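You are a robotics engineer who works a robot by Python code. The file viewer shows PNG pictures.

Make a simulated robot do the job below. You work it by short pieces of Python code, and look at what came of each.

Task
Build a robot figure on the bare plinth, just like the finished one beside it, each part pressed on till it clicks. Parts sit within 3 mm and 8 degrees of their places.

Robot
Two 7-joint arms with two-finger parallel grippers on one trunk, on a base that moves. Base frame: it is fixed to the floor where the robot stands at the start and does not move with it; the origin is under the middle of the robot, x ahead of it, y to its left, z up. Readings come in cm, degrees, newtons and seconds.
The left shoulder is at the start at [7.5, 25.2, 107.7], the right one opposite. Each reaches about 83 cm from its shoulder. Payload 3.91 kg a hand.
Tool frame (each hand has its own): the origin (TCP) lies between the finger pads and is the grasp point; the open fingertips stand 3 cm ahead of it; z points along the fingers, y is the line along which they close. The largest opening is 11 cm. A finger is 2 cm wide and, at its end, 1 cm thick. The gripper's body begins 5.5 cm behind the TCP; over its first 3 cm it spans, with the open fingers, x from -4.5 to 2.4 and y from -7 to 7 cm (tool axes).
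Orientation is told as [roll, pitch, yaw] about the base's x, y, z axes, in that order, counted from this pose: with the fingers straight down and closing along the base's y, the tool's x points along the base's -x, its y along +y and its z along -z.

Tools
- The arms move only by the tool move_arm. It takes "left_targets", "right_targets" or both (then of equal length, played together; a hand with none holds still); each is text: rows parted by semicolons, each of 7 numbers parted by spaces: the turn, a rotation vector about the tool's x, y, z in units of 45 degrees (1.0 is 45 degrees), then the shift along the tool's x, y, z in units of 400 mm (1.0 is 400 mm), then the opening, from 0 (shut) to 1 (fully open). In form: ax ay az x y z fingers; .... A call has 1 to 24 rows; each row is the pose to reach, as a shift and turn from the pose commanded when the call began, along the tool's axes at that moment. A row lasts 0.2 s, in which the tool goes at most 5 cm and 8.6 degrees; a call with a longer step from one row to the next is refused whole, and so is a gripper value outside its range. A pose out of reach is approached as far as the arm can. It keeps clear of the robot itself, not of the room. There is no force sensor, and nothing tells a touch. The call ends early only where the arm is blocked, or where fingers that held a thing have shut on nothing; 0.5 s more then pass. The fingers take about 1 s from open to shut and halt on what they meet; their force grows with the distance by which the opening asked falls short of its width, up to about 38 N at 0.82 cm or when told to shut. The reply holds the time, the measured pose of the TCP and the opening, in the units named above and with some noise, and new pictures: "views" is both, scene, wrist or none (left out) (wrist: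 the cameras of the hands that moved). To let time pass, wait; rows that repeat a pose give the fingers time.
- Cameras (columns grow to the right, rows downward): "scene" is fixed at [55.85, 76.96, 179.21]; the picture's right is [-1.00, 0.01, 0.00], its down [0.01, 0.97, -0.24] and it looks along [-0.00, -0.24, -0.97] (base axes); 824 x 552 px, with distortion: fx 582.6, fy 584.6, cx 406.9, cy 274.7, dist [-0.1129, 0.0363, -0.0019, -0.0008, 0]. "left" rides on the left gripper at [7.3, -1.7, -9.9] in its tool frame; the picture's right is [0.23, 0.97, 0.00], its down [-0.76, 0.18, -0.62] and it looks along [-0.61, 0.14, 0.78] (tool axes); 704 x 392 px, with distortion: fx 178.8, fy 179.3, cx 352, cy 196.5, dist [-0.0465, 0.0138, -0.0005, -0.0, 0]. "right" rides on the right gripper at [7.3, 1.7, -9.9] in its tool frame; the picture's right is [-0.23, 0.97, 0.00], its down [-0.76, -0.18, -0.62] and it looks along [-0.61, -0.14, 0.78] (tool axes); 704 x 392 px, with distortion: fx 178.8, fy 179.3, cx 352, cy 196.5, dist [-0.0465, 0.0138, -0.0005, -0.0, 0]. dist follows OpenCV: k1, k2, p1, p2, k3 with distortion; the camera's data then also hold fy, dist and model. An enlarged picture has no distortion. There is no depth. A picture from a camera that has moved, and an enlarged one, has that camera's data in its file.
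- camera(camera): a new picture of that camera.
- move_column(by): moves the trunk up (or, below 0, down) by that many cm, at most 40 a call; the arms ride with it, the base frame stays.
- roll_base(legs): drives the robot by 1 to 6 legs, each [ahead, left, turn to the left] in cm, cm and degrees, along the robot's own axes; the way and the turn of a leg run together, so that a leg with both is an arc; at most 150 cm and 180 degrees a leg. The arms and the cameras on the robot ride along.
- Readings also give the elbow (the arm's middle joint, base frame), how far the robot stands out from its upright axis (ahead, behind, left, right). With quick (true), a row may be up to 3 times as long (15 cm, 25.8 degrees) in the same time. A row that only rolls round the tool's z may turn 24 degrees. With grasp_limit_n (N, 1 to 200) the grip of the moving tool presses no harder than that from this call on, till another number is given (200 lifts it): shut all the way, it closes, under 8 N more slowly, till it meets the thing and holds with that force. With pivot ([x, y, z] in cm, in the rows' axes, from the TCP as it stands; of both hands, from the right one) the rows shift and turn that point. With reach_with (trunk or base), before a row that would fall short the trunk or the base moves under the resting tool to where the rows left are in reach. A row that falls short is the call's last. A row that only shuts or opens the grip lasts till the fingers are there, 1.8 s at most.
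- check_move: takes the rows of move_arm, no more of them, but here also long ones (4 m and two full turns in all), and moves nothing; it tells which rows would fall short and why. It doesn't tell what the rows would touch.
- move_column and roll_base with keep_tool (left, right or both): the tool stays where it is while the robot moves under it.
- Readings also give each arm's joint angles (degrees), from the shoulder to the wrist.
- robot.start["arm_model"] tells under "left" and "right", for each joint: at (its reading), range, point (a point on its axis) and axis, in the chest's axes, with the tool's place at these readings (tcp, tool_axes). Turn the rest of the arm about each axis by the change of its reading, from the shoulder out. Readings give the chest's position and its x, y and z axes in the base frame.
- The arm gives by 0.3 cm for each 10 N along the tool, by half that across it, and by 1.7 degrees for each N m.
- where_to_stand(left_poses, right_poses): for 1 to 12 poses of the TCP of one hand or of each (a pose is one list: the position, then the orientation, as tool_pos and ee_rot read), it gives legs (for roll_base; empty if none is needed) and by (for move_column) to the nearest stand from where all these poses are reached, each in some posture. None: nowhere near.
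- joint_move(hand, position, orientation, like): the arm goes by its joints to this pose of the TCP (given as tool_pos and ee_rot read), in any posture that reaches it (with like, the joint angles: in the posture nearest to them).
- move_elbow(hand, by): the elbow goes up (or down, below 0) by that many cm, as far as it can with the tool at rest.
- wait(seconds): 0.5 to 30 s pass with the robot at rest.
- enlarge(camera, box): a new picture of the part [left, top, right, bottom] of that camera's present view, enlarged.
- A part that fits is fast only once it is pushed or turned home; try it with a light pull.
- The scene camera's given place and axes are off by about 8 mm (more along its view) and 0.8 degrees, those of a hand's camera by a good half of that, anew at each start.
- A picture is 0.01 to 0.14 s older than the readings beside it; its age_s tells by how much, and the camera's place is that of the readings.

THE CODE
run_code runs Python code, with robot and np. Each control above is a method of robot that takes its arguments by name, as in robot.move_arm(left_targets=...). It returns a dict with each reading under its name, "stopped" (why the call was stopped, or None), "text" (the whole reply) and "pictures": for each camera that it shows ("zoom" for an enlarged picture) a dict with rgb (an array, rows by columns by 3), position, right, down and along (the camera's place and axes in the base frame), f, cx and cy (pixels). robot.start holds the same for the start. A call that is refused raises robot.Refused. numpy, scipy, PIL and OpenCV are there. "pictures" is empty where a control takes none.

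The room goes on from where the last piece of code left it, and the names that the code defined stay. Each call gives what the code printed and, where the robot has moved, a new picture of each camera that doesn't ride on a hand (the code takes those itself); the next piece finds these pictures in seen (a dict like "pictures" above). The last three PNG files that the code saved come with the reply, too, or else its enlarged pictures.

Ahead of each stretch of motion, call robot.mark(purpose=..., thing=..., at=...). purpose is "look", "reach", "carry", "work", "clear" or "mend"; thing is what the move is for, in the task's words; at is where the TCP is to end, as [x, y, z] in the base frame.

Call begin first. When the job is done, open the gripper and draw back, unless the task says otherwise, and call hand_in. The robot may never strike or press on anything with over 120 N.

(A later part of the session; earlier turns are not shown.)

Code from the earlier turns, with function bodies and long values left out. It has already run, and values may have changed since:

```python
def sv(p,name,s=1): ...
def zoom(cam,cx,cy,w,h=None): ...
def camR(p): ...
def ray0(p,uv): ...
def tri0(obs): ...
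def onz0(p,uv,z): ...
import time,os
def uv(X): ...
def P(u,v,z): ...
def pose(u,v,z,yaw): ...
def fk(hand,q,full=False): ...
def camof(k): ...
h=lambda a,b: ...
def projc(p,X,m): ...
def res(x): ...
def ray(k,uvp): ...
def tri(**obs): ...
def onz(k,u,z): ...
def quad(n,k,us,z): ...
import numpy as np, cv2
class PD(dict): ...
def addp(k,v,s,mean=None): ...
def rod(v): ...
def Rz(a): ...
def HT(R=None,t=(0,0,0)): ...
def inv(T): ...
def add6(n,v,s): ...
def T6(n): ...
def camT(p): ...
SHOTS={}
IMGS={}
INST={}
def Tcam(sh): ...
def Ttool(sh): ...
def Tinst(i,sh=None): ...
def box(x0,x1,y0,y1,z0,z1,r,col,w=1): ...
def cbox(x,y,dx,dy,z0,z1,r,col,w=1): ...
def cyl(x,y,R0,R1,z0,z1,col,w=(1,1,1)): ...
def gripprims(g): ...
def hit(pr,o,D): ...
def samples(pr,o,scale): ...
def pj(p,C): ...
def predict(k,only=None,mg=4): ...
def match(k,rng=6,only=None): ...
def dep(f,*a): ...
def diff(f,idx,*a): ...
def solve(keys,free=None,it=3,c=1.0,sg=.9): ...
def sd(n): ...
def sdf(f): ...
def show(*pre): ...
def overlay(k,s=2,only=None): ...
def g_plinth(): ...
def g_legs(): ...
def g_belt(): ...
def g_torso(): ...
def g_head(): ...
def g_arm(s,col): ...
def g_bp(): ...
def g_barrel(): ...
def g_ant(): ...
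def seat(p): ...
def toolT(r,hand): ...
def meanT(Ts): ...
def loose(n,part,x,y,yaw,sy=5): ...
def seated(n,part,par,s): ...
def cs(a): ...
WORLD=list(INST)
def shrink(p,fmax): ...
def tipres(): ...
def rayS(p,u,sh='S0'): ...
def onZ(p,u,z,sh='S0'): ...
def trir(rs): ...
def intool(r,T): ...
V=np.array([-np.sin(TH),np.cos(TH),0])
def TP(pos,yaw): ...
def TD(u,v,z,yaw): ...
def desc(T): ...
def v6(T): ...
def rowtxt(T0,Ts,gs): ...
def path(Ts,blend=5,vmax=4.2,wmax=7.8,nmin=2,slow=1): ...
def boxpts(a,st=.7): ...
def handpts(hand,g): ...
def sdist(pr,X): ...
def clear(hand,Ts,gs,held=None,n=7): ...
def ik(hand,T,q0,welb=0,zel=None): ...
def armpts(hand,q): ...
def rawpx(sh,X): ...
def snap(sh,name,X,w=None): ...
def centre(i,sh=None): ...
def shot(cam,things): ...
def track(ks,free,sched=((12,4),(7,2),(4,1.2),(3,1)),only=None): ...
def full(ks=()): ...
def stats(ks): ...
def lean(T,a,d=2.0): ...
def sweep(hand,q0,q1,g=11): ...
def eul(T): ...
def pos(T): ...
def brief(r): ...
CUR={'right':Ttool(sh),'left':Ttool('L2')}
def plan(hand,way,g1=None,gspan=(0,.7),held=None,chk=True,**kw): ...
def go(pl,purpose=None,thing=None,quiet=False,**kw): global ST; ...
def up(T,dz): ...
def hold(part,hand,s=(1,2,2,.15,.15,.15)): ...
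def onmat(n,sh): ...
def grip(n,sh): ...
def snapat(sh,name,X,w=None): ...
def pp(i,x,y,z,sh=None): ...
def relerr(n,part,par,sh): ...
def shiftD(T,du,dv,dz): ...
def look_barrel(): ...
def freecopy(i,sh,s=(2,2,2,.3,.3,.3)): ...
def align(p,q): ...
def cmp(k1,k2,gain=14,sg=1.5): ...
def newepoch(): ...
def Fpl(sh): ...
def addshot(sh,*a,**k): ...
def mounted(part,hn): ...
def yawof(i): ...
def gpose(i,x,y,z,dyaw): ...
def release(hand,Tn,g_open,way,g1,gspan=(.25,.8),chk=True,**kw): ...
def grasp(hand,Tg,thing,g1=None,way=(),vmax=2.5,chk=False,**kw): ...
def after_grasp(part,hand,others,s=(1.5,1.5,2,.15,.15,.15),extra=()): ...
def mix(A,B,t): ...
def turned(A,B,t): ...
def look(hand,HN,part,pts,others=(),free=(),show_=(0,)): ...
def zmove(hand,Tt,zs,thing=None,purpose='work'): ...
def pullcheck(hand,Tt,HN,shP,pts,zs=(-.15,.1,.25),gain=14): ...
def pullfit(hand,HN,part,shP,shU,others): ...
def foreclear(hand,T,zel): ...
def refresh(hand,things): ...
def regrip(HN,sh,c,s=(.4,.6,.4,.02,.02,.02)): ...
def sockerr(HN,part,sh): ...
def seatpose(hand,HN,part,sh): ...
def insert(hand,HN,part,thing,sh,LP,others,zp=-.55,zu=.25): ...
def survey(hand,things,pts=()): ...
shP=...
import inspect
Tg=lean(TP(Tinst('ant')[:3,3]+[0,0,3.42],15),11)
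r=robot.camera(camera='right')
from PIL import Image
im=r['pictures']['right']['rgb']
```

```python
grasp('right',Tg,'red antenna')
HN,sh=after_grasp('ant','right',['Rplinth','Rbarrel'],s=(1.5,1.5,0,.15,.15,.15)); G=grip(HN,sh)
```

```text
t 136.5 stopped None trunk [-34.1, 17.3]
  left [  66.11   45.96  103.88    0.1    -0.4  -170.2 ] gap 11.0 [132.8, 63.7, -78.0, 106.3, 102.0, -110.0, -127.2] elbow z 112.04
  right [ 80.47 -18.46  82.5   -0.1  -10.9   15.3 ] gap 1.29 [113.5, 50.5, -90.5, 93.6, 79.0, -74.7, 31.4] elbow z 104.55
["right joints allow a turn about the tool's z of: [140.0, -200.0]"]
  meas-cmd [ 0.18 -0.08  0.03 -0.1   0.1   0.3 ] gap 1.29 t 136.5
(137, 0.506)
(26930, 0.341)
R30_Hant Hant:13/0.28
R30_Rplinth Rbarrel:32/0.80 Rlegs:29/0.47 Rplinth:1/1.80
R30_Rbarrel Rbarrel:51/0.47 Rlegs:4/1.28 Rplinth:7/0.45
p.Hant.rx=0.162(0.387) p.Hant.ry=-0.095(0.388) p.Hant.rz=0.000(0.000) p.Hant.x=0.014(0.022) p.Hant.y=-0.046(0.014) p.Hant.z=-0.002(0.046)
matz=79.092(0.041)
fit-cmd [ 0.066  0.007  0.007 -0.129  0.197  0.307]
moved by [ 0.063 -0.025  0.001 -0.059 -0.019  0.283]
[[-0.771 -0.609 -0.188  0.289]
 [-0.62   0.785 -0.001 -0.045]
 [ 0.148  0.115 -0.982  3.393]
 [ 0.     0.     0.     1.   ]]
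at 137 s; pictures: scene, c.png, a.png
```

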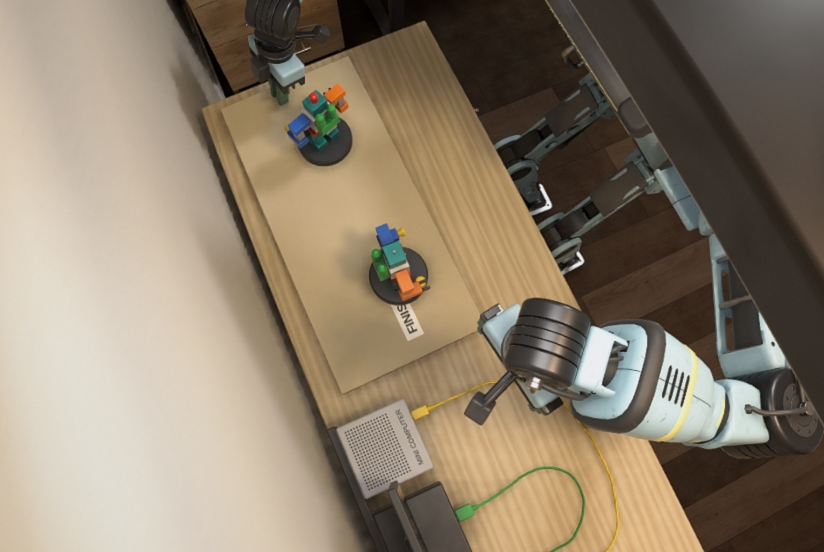

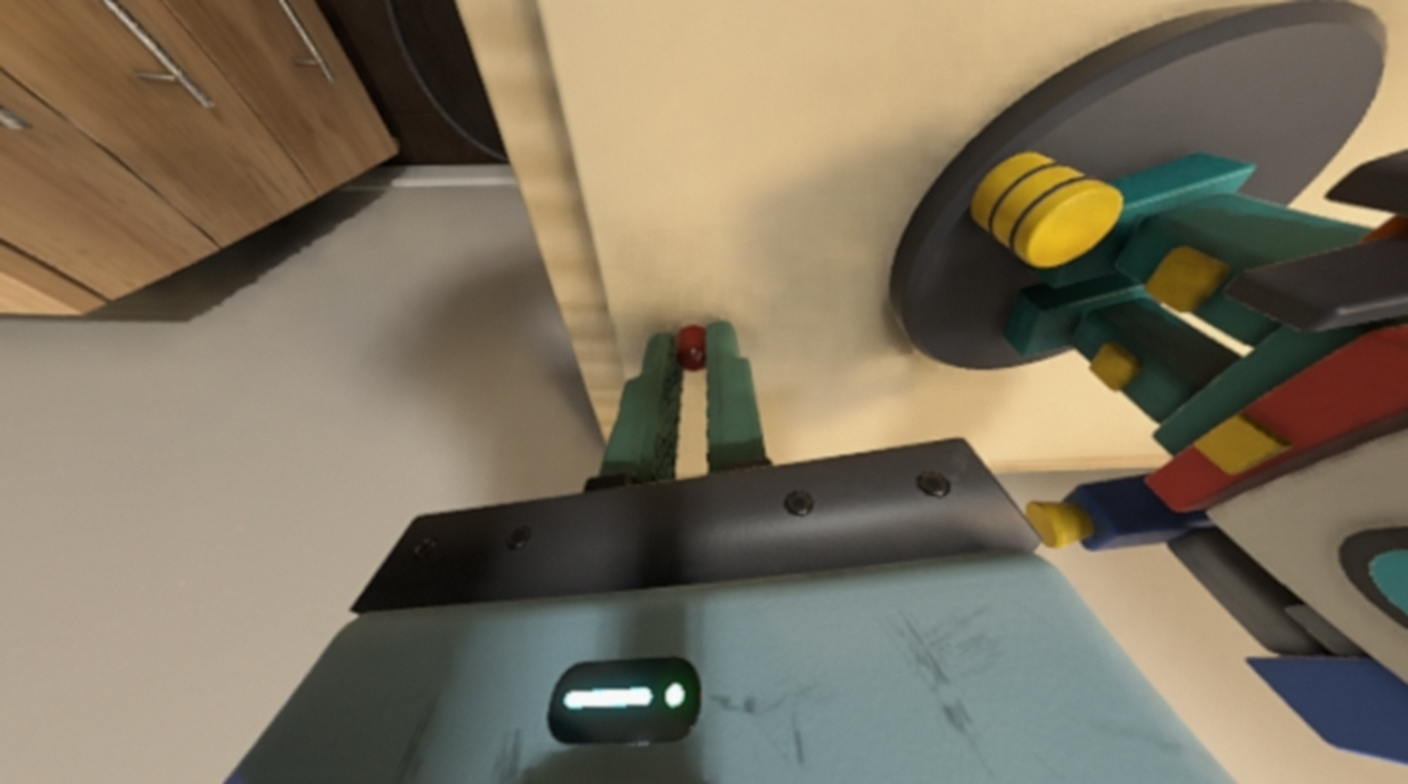

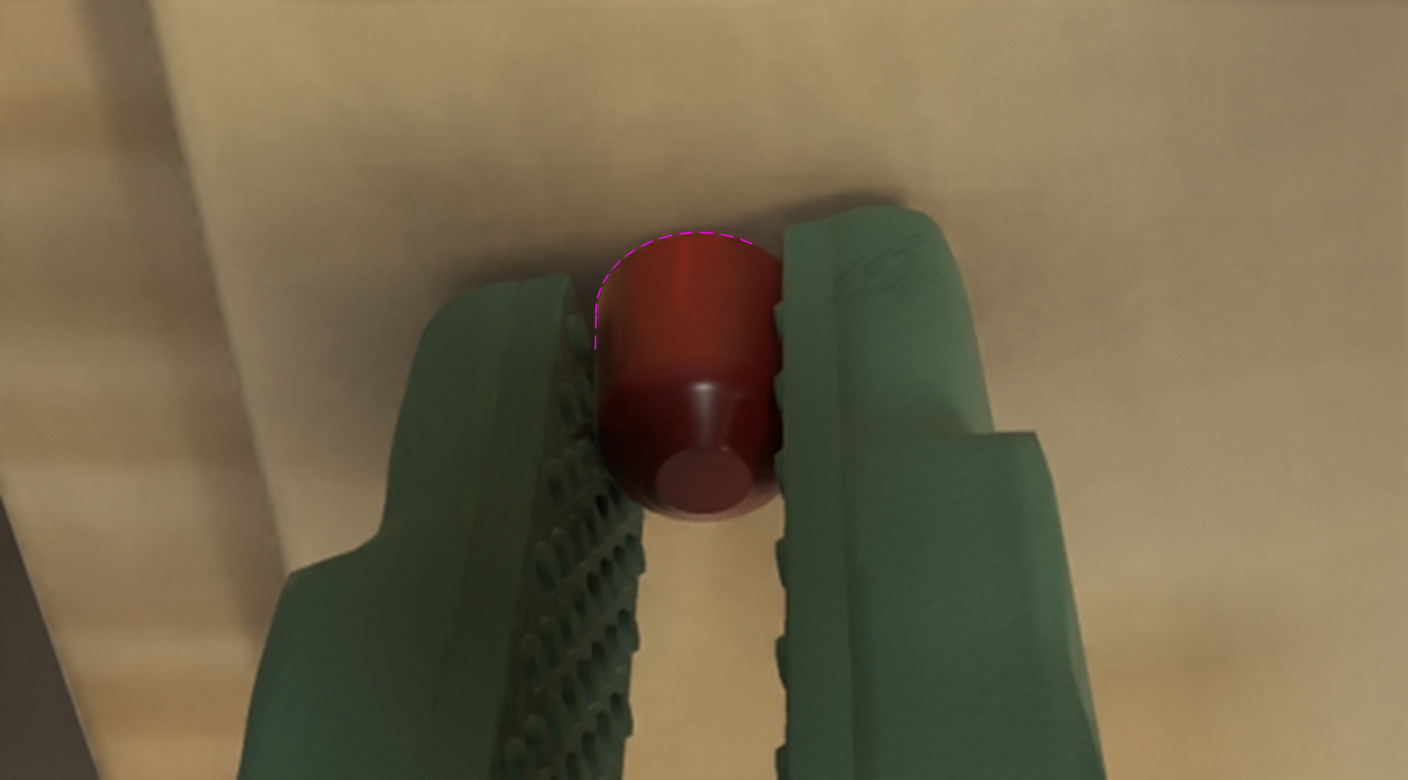

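```python
A=Tinst('Fhead')@seat('ant')
Rnow=Tinst(HN,sh)[:3,:3]
Tt=HT(Rz(27),A[:3,3])@inv(G)
print(desc(Tt), desc(CUR['right']), desc(CUR['left']))
PL=plan('right',[up(CUR['right'],21.5),up(Tt,5.5),up(Tt,1.1)],held=('ant',G),blend=[8,3])
for T in PL[1]: print(np.round(desc(T),1))
```

```text
[ 73.373  23.369  97.417  -0.07  -10.825  42.013] [ 80.338 -18.372  82.478  -0.086 -10.869  15.205] [  66.   46.  104.    0.    0. -170.]
18 rows; part-Fhead 0.42@17, part-mat 0.82@0, fing-Fhead 0.87@17, fing-mat 1.07@0, part-Fbp 1.86@17, fing-Fbp 2.02@17, part-Ftorso 2.71@17
every row is in reach
[ 80.3 -18.4  83.3  -0.1 -10.9  15.2]
[ 80.3 -18.4  85.8  -0.1 -10.9  15.2]
[ 80.3 -18.4  89.9  -0.1 -10.9  15.2]
[ 80.3 -18.4  94.   -0.1 -10.9  15.2]
[ 80.3 -18.2  98.1  -0.1 -10.9  15.3]
[ 80.  -16.5 101.8  -0.1 -10.9  16.4]
[ 79.4 -12.9 103.6  -0.1 -10.9  18.7]
[ 78.8  -8.9 103.7  -0.1 -10.9  21.3]
[ 78.1  -4.8 103.6  -0.1 -10.9  23.9]
[ 77.4  -0.8 103.5  -0.1 -10.8  26.5]
[ 76.7   3.3 103.4  -0.1 -10.8  29.1]
[ 76.1   7.3 103.3  -0.1 -10.8  31.7]
[ 75.4  11.4 103.2  -0.1 -10.8  34.3]
[ 74.7  15.4 103.1  -0.1 -10.8  36.9]
[ 74.   19.5 103.   -0.1 -10.8  39.5]
[ 73.4  23.1 101.8  -0.1 -10.8  41.9]
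[ 73.4  23.4  99.3  -0.1 -10.8  42. ]
[ 73.4  23.4  98.5  -0.1 -10.8  42. ]
at 137 s; pictures: scene
```

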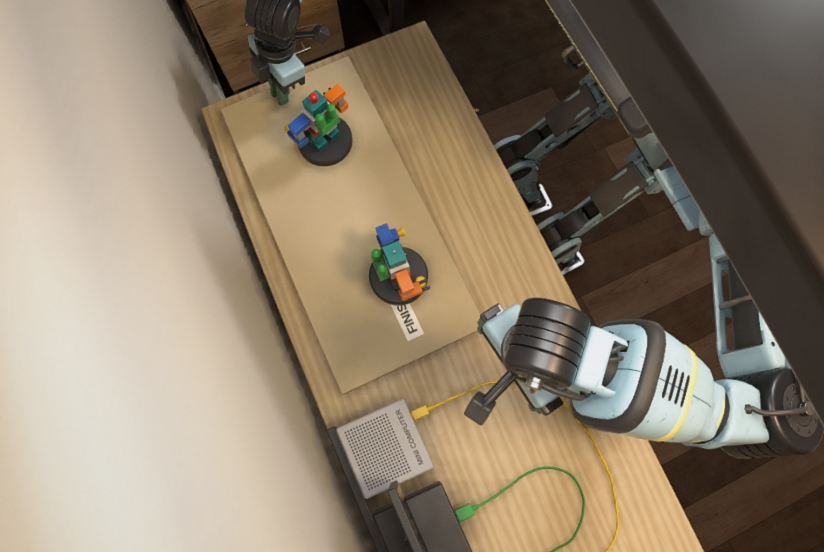

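```python
go(PL,'carry','red antenna')
LP=[(HN,0,0,.5),('Fhead',0,2,1),('Ftorso',0,4,3),('Ftorso',0,-4,3)]
others=['Rplinth']
sh,e=look('right',HN,'ant',LP,others,show_=(0,1))
sv(SHOTS[sh]['raw'],'c.png',2)
```

```text
t 140.5 stopped None trunk [-34.1, 17.3]
  left [  66.11   45.95  103.89    0.1    -0.4  -170.2 ] gap 11.0 [134.1, 63.7, -79.1, 106.1, 102.5, -109.8, -127.3] elbow z 111.99
  right [ 73.52  23.38  98.66   0.   -11.    42.2 ] gap 1.29 [130.4, -6.4, -84.6, 68.2, 90.4, -88.3, 35.1] elbow z 113.1
["right joints allow a turn about the tool's z of: [140.0, -200.0]"]
  meas-cmd [ 0.15  0.01  0.14  0.07 -0.18  0.19] gap 1.29 t 140.5
(27487, 0.341)
R31_x0 Fbp:12/0.08 Fhead:29/0.42 Forange:31/0.17 Ftorso:4/0.57 Hant:13/0.16
R31_x1 Fbelt:15/0.53 Fblue:26/0.28 Fbp:11/0.07 Fhead:44/0.25 Forange:18/0.32 Fplinth:2/0.51 Ftorso:38/0.46 Hant:11/0.15
R31_x2 Fbelt:36/1.19 Fblue:52/0.29 Fbp:4/0.29 Fhead:23/0.30 Flegs:31/0.46 Ftorso:30/0.40
R31_x3 Fbelt:1/0.34 Fblue:4/0.40 Fhead:45/0.29 Forange:45/0.45 Ftorso:20/0.38 Hant:12/0.14
fit-cmd [ 0.026 -0.001  0.184  0.089 -0.21   0.222]
part-seat (u,v,z,ru,rv,rz) [0.025 0.017 1.267 0.236 0.101 0.001] sd [0.019 0.011 0.026 0.408 0.407 0.002]
at 141 s; pictures: scene, a.png, b.png, c.png
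```

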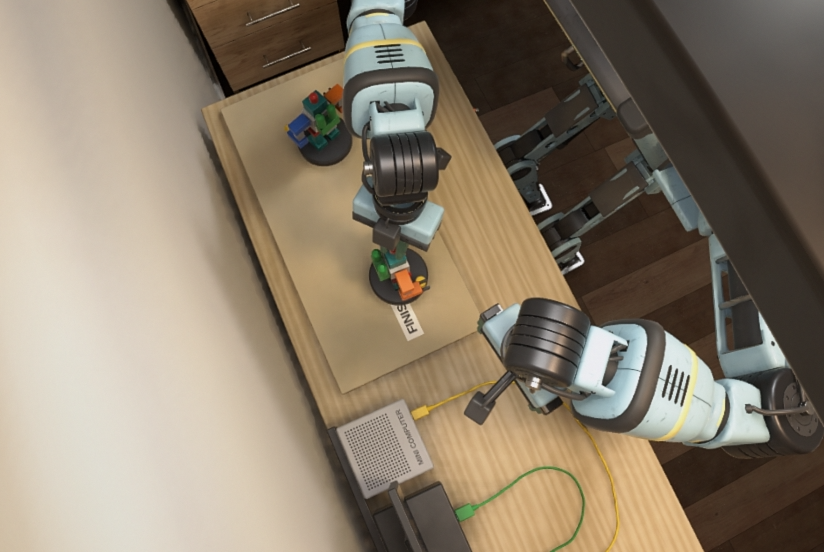

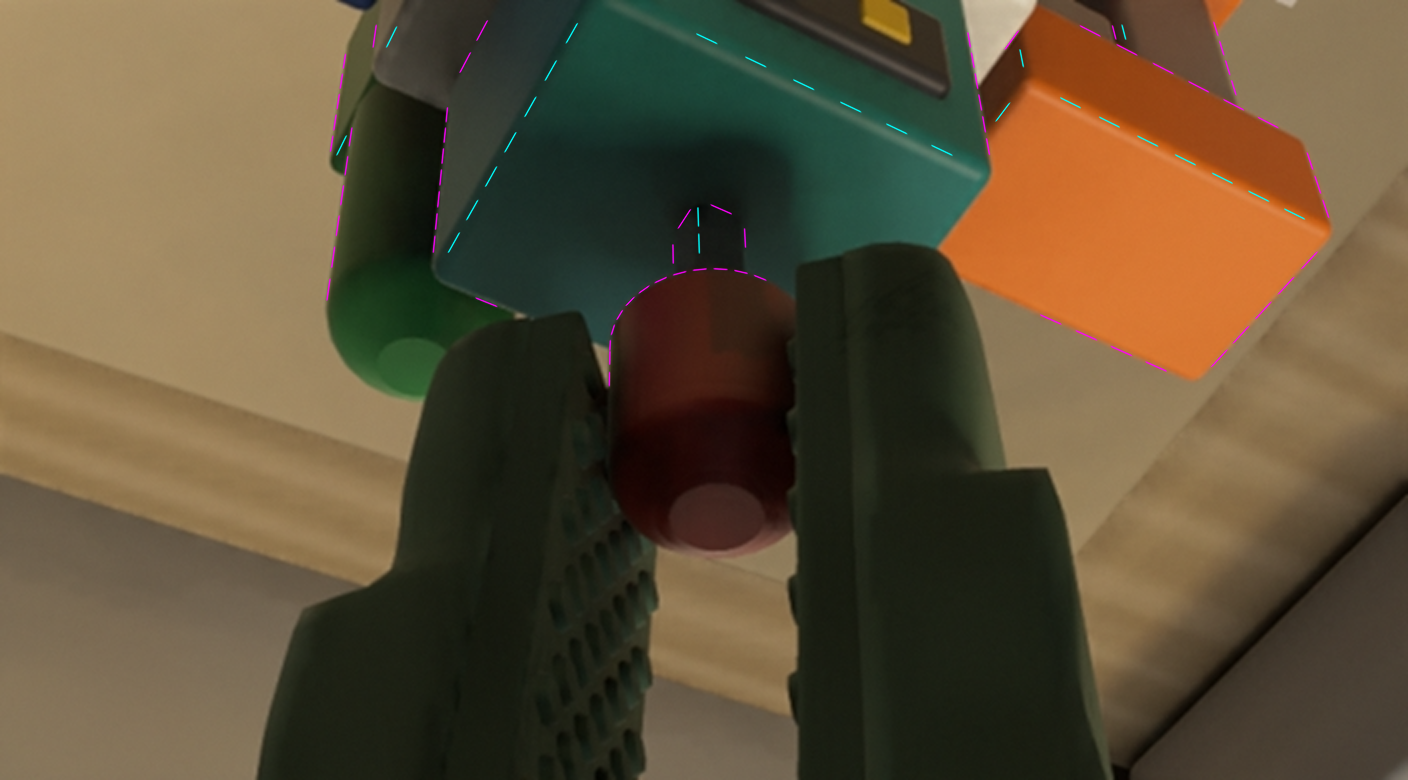

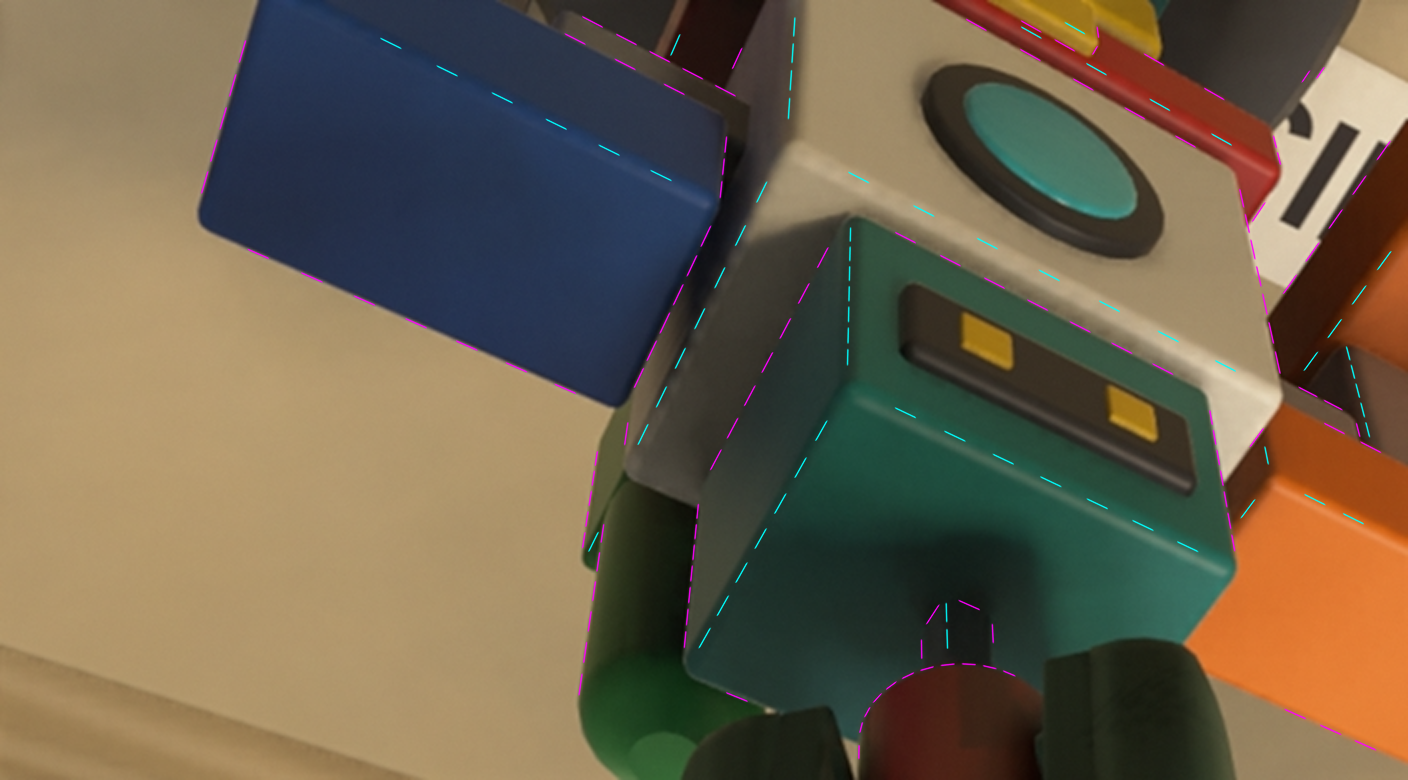

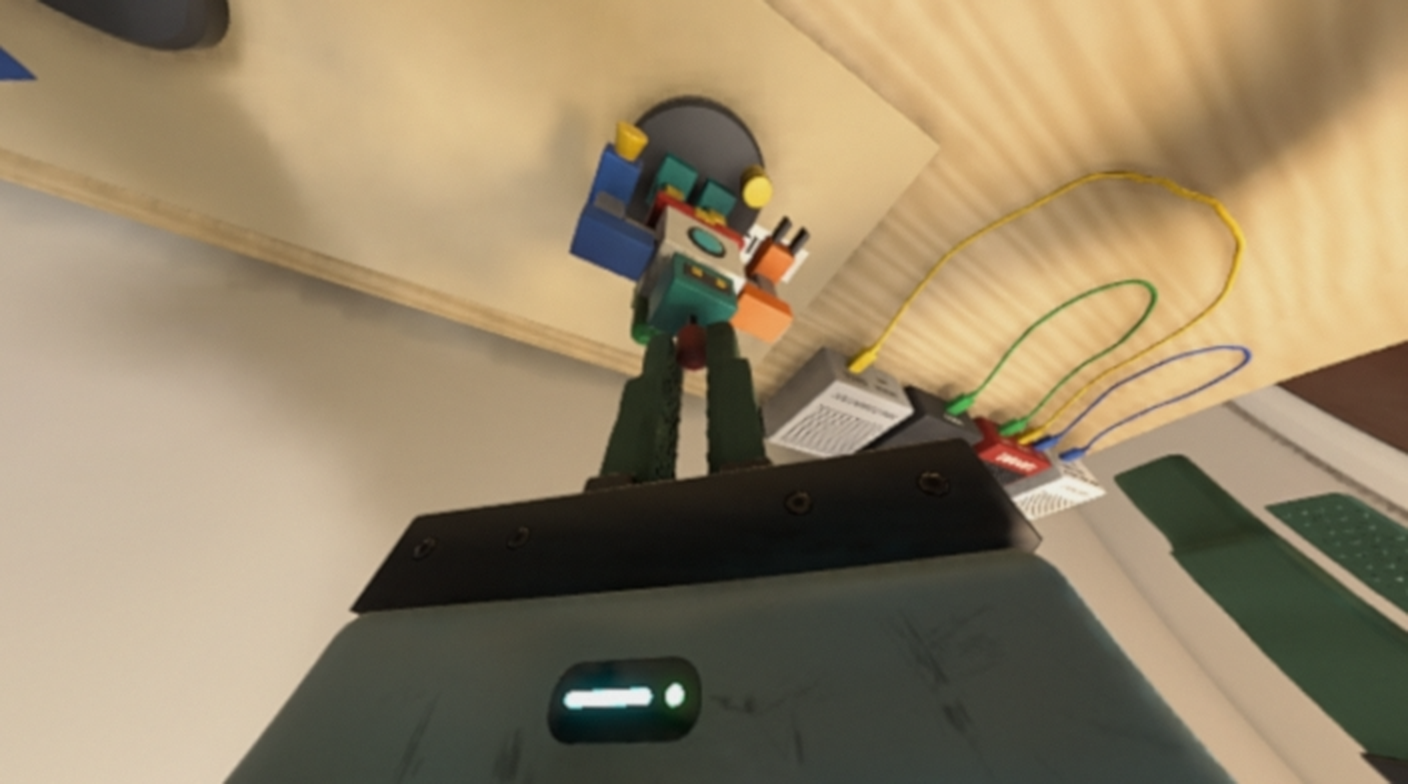

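```python
r=robot.camera(camera='left');P=r['pictures']['left']
X=(Tinst('Fhead')@seat('ant'))[:3,3]+[0,0,1]
d=X-np.array(P['position']);x=d@np.array(P['right'])/(d@np.array(P['along']));y=d@np.array(P['down'])/(d@np.array(P['along']))
r2=x*x+y*y;k=1-0.0465*r2+0.0138*r2*r2
cx,cy=352+178.8*x*k,196.5+179.3*y*k;print(cx,cy,np.linalg.norm(d))
Z=zoom('left',cx,cy,90,60)
sv(Z['rgb'],'a.png',2);sv(P['rgb'],'b.png',2)
```

```text
550.7920786682052 157.97441606918332 31.459900584429704
at 141 s; pictures: a.png, b.png
```

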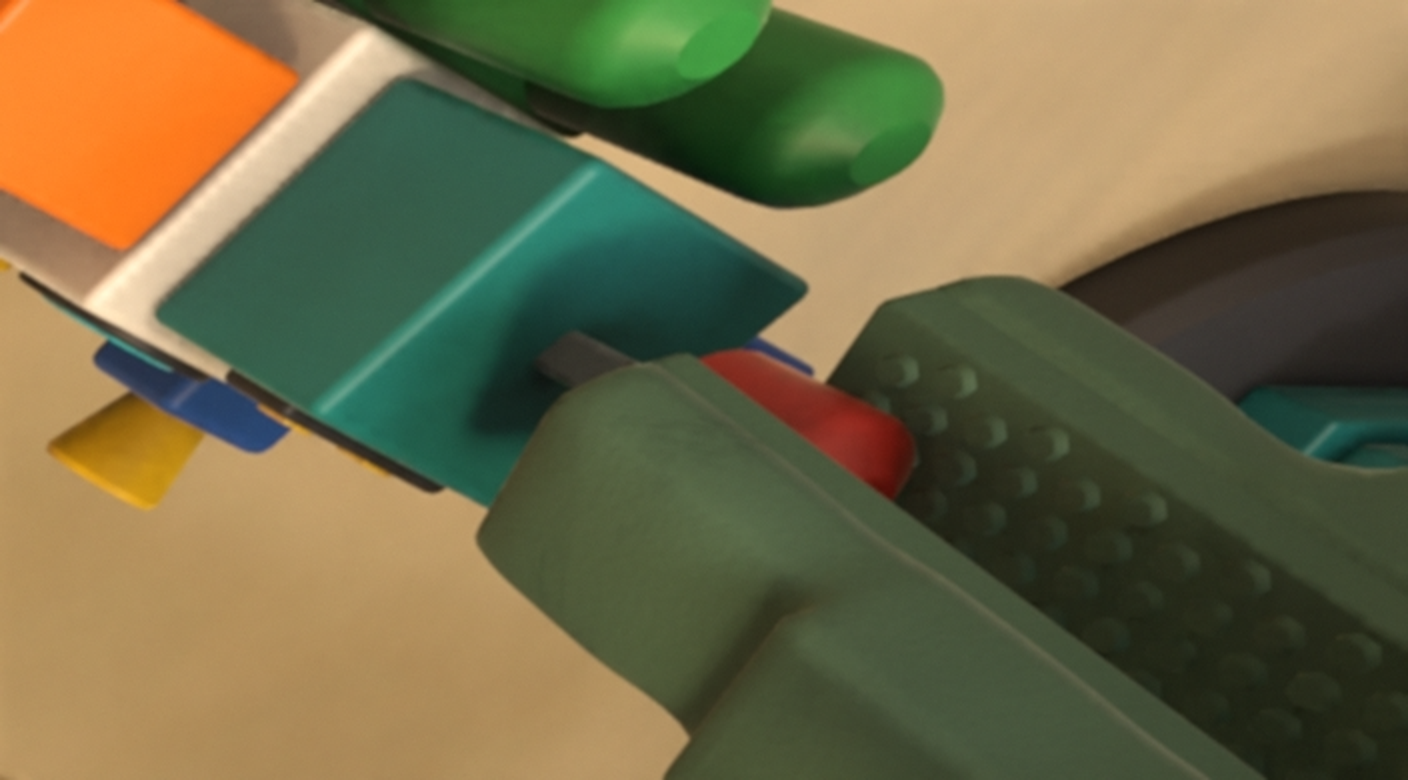

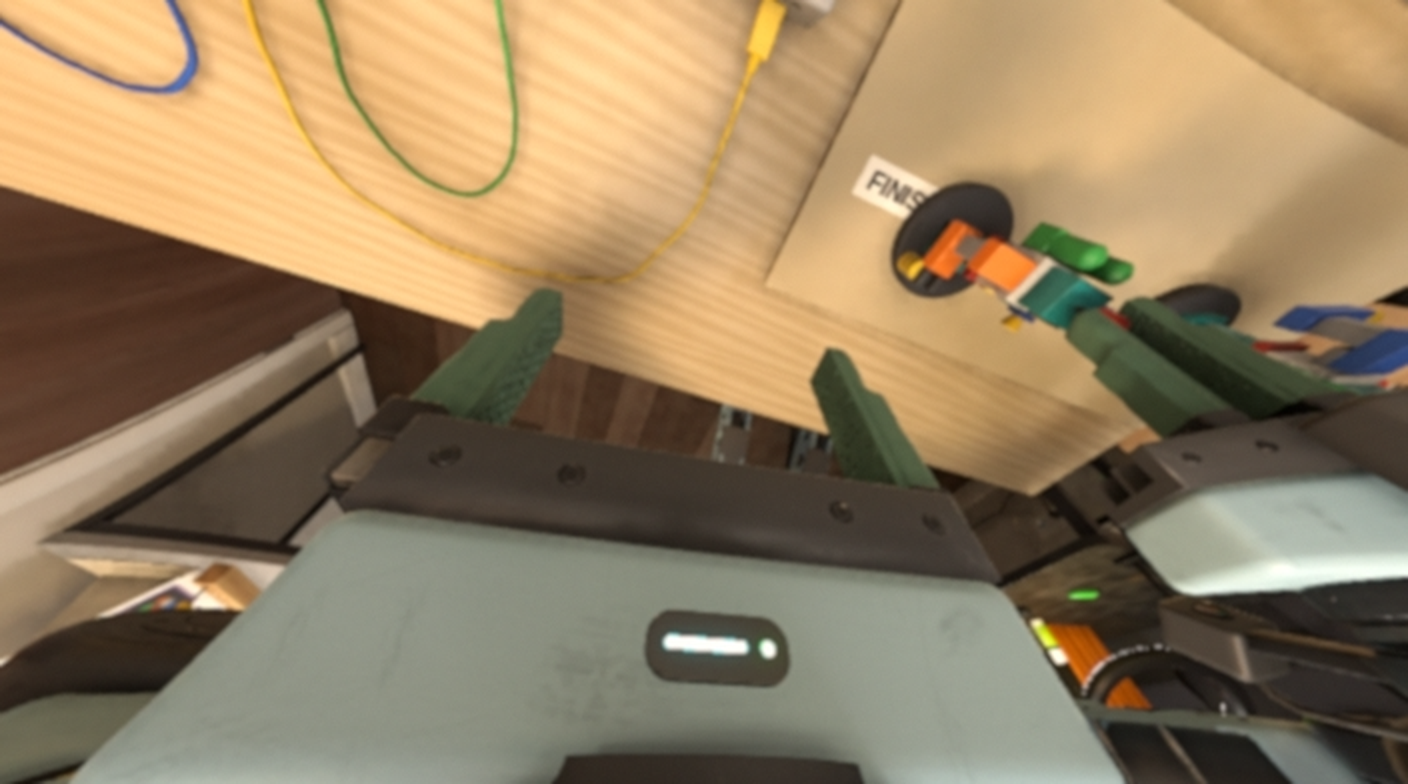

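```python
shR=sh
TA=Tinst(HN,shR).copy()
WORLD.remove(HN)
shL,ksL=shot('left',['Fhead','Ftorso','Fplinth'])
WORLD.append(HN)
print(track(ksL,['s.'+shL]));stats(ksL)
INST['Xant']=(INST[HN][0],lambda s,TA=TA:TA,True)
SHOTS[shL]['inst'].append('Xant')
sv(overlay(ksL[0]),'a.png')
SHOTS[shL]['inst'].remove('Xant')
for f_ in ('b.png','c.png'):
    if os.path.exists(f_): os.remove(f_)
```

```text
(567, 0.35)
L33_Fhead Fbelt:9/0.59 Fblue:6/0.34 Fbp:29/0.62 Fhead:32/0.34 Flegs:1/0.84 Forange:40/0.20 Fplinth:3/0.04 Ftorso:25/0.18 Rplinth:1/0.06
L33_Ftorso Fbarrel:1/0.44 Fbelt:10/0.37 Fblue:6/0.37 Fbp:41/0.65 Fhead:32/0.25 Flegs:8/0.10 Forange:66/0.38 Fplinth:11/0.17 Ftorso:26/0.21
L33_Fplinth Fbarrel:15/0.23 Fbelt:10/0.36 Fbp:20/1.03 Fhead:10/1.01 Flegs:9/0.25 Forange:66/0.34 Fplinth:70/0.45 Ftorso:20/0.27
at 141 s; pictures: a.png
```

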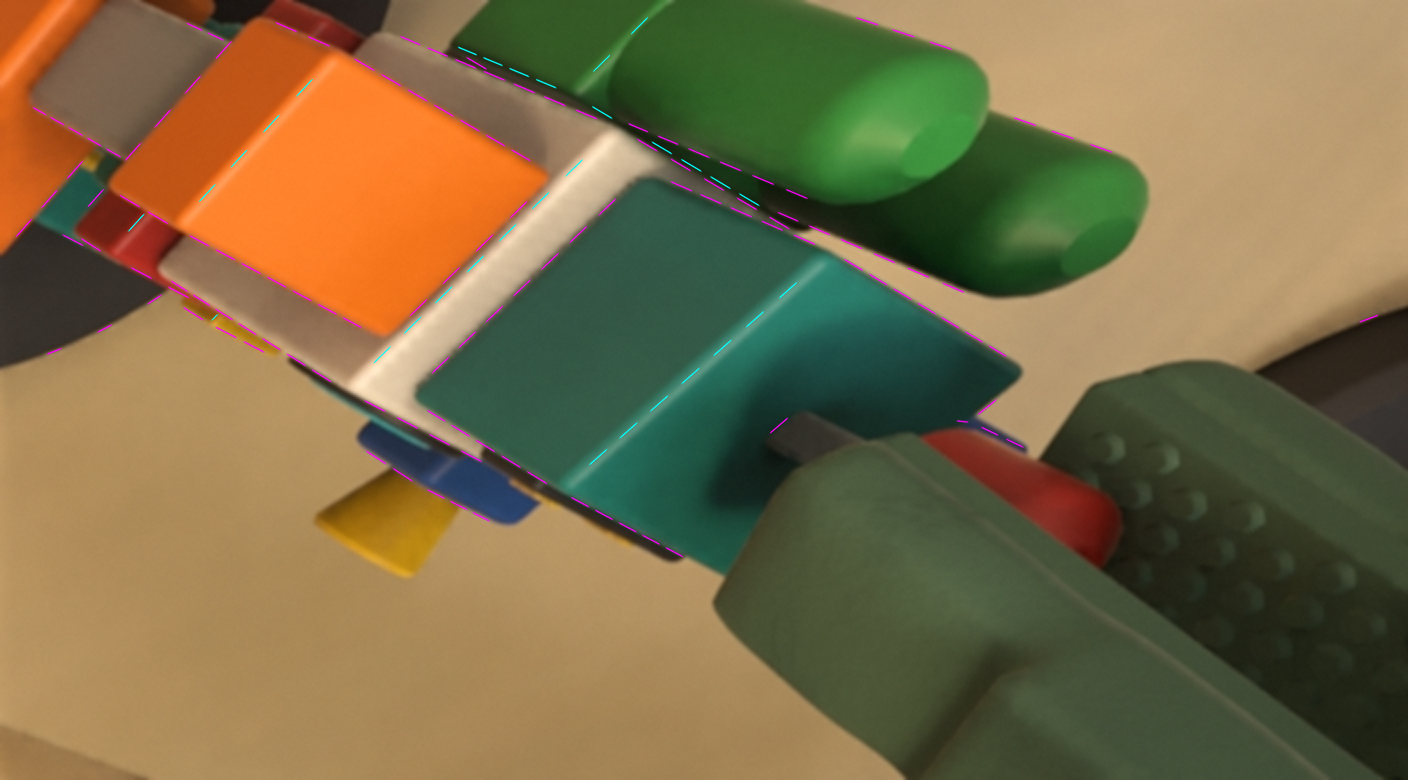

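```python
import types
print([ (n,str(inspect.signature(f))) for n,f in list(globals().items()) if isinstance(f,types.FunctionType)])
print({k:(type(v).__name__) for k,v in IMGS[ksL[0]].items()})
```

```text
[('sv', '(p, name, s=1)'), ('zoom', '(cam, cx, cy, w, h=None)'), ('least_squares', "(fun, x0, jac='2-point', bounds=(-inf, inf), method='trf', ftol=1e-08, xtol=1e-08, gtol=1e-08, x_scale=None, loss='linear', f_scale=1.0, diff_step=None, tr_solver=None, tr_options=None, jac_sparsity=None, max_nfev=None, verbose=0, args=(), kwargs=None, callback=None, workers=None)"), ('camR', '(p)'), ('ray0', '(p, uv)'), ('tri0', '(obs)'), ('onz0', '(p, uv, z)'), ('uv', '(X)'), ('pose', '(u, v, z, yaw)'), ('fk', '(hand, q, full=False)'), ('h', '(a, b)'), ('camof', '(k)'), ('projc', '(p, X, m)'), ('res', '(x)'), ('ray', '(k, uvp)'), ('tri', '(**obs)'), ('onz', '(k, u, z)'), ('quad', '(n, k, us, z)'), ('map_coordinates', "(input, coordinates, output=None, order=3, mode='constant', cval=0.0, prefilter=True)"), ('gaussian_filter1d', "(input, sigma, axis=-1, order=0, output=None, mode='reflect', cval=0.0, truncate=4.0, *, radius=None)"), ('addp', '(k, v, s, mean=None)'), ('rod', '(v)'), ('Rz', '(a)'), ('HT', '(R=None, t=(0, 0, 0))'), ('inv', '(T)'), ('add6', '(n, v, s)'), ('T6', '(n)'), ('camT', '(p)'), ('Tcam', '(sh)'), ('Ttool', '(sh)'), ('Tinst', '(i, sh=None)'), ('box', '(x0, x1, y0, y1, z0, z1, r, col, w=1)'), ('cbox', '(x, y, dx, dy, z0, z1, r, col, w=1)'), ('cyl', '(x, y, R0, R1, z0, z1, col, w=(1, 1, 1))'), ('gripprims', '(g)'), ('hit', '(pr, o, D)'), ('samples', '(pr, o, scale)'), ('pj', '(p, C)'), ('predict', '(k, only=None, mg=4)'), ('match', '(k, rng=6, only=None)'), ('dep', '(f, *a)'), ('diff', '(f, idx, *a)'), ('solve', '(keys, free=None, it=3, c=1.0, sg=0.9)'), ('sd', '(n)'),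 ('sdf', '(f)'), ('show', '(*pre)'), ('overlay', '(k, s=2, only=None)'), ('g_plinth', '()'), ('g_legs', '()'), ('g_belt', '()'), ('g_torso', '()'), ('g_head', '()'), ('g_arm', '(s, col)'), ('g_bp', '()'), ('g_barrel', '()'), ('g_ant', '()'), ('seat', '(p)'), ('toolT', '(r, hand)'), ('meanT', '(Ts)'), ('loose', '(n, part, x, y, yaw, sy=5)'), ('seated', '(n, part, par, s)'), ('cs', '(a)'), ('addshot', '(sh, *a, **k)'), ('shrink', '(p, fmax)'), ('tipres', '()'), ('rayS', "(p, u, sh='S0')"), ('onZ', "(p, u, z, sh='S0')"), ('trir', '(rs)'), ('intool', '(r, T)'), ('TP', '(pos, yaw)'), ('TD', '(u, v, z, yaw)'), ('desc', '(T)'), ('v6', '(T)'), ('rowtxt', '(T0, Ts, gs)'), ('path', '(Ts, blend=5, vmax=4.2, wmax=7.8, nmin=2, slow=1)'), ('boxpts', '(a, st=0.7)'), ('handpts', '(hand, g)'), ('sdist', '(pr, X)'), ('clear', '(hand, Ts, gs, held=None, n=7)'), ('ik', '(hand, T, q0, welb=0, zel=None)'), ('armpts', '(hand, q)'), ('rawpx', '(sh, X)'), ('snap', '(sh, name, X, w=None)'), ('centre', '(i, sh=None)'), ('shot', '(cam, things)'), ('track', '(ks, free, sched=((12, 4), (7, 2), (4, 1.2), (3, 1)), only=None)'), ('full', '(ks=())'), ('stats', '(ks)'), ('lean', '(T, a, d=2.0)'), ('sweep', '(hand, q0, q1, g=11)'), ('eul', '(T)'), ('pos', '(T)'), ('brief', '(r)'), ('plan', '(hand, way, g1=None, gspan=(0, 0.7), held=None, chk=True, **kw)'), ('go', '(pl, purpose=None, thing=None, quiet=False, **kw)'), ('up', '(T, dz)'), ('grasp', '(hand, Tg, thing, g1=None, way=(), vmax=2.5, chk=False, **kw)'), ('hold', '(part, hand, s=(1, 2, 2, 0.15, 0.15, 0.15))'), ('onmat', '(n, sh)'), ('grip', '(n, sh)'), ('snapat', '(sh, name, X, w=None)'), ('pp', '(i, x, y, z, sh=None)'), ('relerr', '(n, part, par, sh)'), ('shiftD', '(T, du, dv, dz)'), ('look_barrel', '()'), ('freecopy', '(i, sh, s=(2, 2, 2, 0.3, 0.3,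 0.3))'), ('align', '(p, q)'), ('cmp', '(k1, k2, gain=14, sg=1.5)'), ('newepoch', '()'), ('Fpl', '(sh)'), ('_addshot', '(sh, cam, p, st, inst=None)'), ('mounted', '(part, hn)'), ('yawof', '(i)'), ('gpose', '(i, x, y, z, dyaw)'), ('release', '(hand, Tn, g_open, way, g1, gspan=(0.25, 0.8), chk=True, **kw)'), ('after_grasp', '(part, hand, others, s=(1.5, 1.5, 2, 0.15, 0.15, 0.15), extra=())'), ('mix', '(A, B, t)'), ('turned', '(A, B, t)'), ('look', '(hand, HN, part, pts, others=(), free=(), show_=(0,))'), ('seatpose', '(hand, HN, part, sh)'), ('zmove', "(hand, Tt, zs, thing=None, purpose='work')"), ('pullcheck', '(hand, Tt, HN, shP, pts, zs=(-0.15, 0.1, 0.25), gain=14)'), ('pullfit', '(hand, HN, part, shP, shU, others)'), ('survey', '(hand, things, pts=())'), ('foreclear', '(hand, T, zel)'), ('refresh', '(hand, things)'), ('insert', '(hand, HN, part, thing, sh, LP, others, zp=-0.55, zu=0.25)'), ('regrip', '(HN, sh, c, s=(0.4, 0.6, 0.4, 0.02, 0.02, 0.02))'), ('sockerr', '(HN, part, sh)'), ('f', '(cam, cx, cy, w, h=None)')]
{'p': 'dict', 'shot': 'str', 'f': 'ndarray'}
at 141 s; pictures: none, as the robot has not moved
```

```python
import cv2
k=ksL[0];p=IMGS[k]['p']
im=cv2.resize(np.array(p['rgb']),None,fx=2,fy=2,interpolation=cv2.INTER_CUBIC)
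Tc=inv(Tcam(shL))
for z,R_ in ((0,.7),(1.3,.7)):
    a=np.linspace(0,2*np.pi,40);X=np.c_[R_*np.cos(a),R_*np.sin(a),z+0*a,1+0*a]
    C=(Tc@TA@X.T).T[:,:3];U=pj(p,C)
    for u in U: cv2.circle(im,(int(round(u[0]*2+.5)),int(round(u[1]*2+.5))),1,(255,255,0),-1)
Image.fromarray(im).save('a.png')
```

```text
at 141 s; pictures: a.png
```

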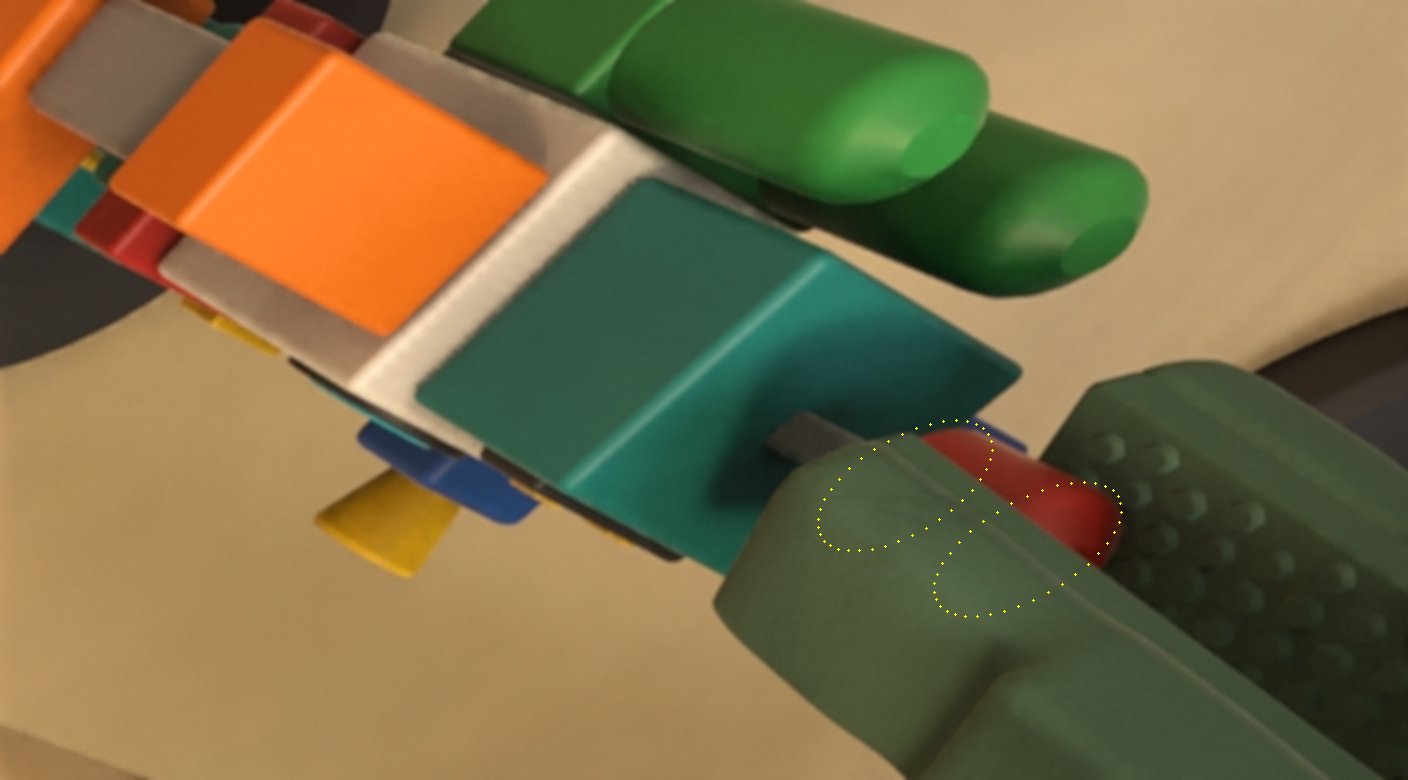

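```python
sh=shR
Tt=shiftD(seatpose('right',HN,'ant',sh),.025,0,0);z0=CUR['right'][2,3]-Tt[2,3];print(z0)
z=zmove('right',Tt,(z0-.06,(z0+.75)/2,.78,.53,.28),'red antenna')
ok=z<.58
if ok: z=zmove('right',Tt,(.0,-.275,-.55),'red antenna')
shP,e=look('right',HN,'ant',LP,others,show_=());sv(overlay(shP+'_x0'),'p.png')
ZP=zoom('left',cx,cy,90,60);sv(ZP['rgb'],'a.png',2)
```

```text
Traceback (most recent call last):
  File "code93", line 2, in <module>
    Tt=shiftD(seatpose('right',HN,'ant',sh),.025,0,0);z0=CUR['right'][2,3]-Tt[2,3];print(z0)
  File "code34", line 1, in shiftD
    def shiftD(T,du,dv,dz): return HT(None,P(du,dv,dz))@T
                                           ~^^^^^^^^^^
TypeError: 'dict' object is not callable
at 141 s; pictures: none, as the robot has not moved
```

```python
import dis
def gl(code):
    s={i.argval for i in dis.get_instructions(code) if i.opname=='LOAD_GLOBAL'}
    for c_ in code.co_consts:
        if isinstance(c_,types.CodeType): s|=gl(c_)
    return s
used={}
for n_,f_ in list(globals().items()):
    if isinstance(f_,types.FunctionType) and f_.__globals__ is globals():
        for g_ in gl(f_.__code__): used.setdefault(g_,[]).append(n_)
for n_,v_ in INST.items():
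    for f_ in v_:
        if isinstance(f_,types.FunctionType):
            for g_ in gl(f_.__code__): used.setdefault(g_,[]).append('INST.'+n_)
print({g_:used[g_] for g_ in ['P','k','p','a','X','C','U','Z','A','r','d','x','y','im','u','f','z','e','G','r2','cx','cy','TA','Tc','R_','Rnow'] if g_ in used})
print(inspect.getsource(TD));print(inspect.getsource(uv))
import linecache
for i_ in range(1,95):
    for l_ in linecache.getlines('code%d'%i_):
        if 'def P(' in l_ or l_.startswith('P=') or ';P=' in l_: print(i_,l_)
```

```text
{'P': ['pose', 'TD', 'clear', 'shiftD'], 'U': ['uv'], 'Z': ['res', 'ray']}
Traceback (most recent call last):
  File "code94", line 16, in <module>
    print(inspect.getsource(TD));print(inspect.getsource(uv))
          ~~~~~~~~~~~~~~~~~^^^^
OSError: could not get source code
at 141 s; pictures: none, as the robot has not moved
```

```python
for f_ in (TD,uv): 
    print([ (i.opname,i.argval) for i in dis.get_instructions(f_) if i.opname not in('RESUME','PUSH_NULL')])
print(used.get('uv'),used.get('V'),V if 'V' in globals() else None)
def P(u,v,z=0): return Rz(23.3)@np.array([u,v,z],float)
if 'V' in globals():
    U=np.array([V[1],-V[0]]+([0] if len(V)==3 else []))
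print(desc(TD(66,46,104,-170)), np.abs(TD(66,46,104,-170)-CUR['left']).max())
print(desc(CUR['right']), desc(Ttool(shR)))
print(clear('right',[CUR['right']],[1.29],('ant',G)))
```

```text
[('LOAD_GLOBAL', 'TP'), ('LOAD_GLOBAL', 'P'), ('LOAD_FAST_LOAD_FAST', ('u', 'v')), ('LOAD_FAST', 'z'), ('CALL', 3), ('LOAD_FAST', 'yaw'), ('CALL', 2), ('RETURN_VALUE', None)]
[('LOAD_GLOBAL', 'np'), ('LOAD_ATTR', 'array'), ('LOAD_FAST', 'X'), ('LOAD_GLOBAL', 'U'), ('BINARY_OP', 4), ('LOAD_FAST', 'X'), ('LOAD_GLOBAL', 'V'), ('BINARY_OP', 4), ('LOAD_FAST', 'X'), ('LOAD_CONST', 2), ('BINARY_SUBSCR', None), ('BUILD_LIST', 3), ('CALL', 1), ('RETURN_VALUE', None)]
['desc', 'sweep'] ['uv'] [-0.396  0.918  0.   ]
[  66.   46.  104.    0.    0. -170.] 1.3322676295501878e-15
[ 73.4    23.367  98.701   0.02  -11.034  42.235] [ 73.4    23.367  98.701   0.02  -11.034  42.235]
part-Fhead 0.59@0, fing-Fhead 1.03@0, part-Fbp 2.00@0, fing-Fbp 2.18@0, part-Ftorso 2.90@0, fing-Ftorso 3.19@0, fing-Fblue 3.89@0
at 141 s; pictures: none, as the robot has not moved
```

```python
sh=shR
Tt=shiftD(seatpose('right',HN,'ant',sh),.025,0,0);z0=CUR['right'][2,3]-Tt[2,3];print(z0,desc(Tt))
z=zmove('right',Tt,(z0-.06,(z0+.75)/2,.78,.53,.28),'red antenna')
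ok=z<.58
if ok: z=zmove('right',Tt,(.0,-.275,-.55),'red antenna')
shP,e=look('right',HN,'ant',LP,others,show_=());sv(overlay(shP+'_x0'),'p.png')
ZP=zoom('left',cx,cy,90,60);sv(ZP['rgb'],'a.png',2)
```

```text
1.2671307455080125 [ 73.399  23.35   97.434   0.02  -11.034  42.235]
  meas-cmd [ 0.11  0.01 -0.08 -0.02  0.03 -0.04] gap 1.29 t 142.0
  cmd 0.28 -> at 0.20
  meas-cmd [ 0.09 -0.11  0.62 -0.02 -0.17 -0.04] gap 1.29 t 142.8
  cmd -0.55 -> at 0.07
(28565, 0.343)
R32_x0 Fblue:7/0.28 Fbp:13/0.13 Fhead:27/0.22 Forange:35/0.45 Ftorso:12/0.44 Hant:14/0.53
R32_x1 Fbelt:8/0.54 Fblue:25/0.26 Fbp:13/0.10 Fhead:35/0.20 Forange:16/0.50 Fplinth:1/0.03 Ftorso:31/0.44 Hant:13/0.45
R32_x2 Fbelt:35/0.75 Fblue:51/0.25 Fbp:4/0.03 Fhead:19/0.38 Flegs:21/0.77 Fplinth:1/2.11 Ftorso:24/0.30
R32_x3 Fbelt:1/0.24 Fblue:2/0.18 Fhead:28/0.29 Forange:46/0.64 Ftorso:16/0.40 Hant:13/0.68
fit-cmd [ 0.006  0.003  0.476  0.009 -0.247  0.007]
part-seat (u,v,z,ru,rv,rz) [ 0.043  0.014 -0.067  0.474 -0.035  0.002] sd [0.018 0.01  0.025 0.394 0.401 0.002]
at 143 s; pictures: scene, p.png, a.png
```

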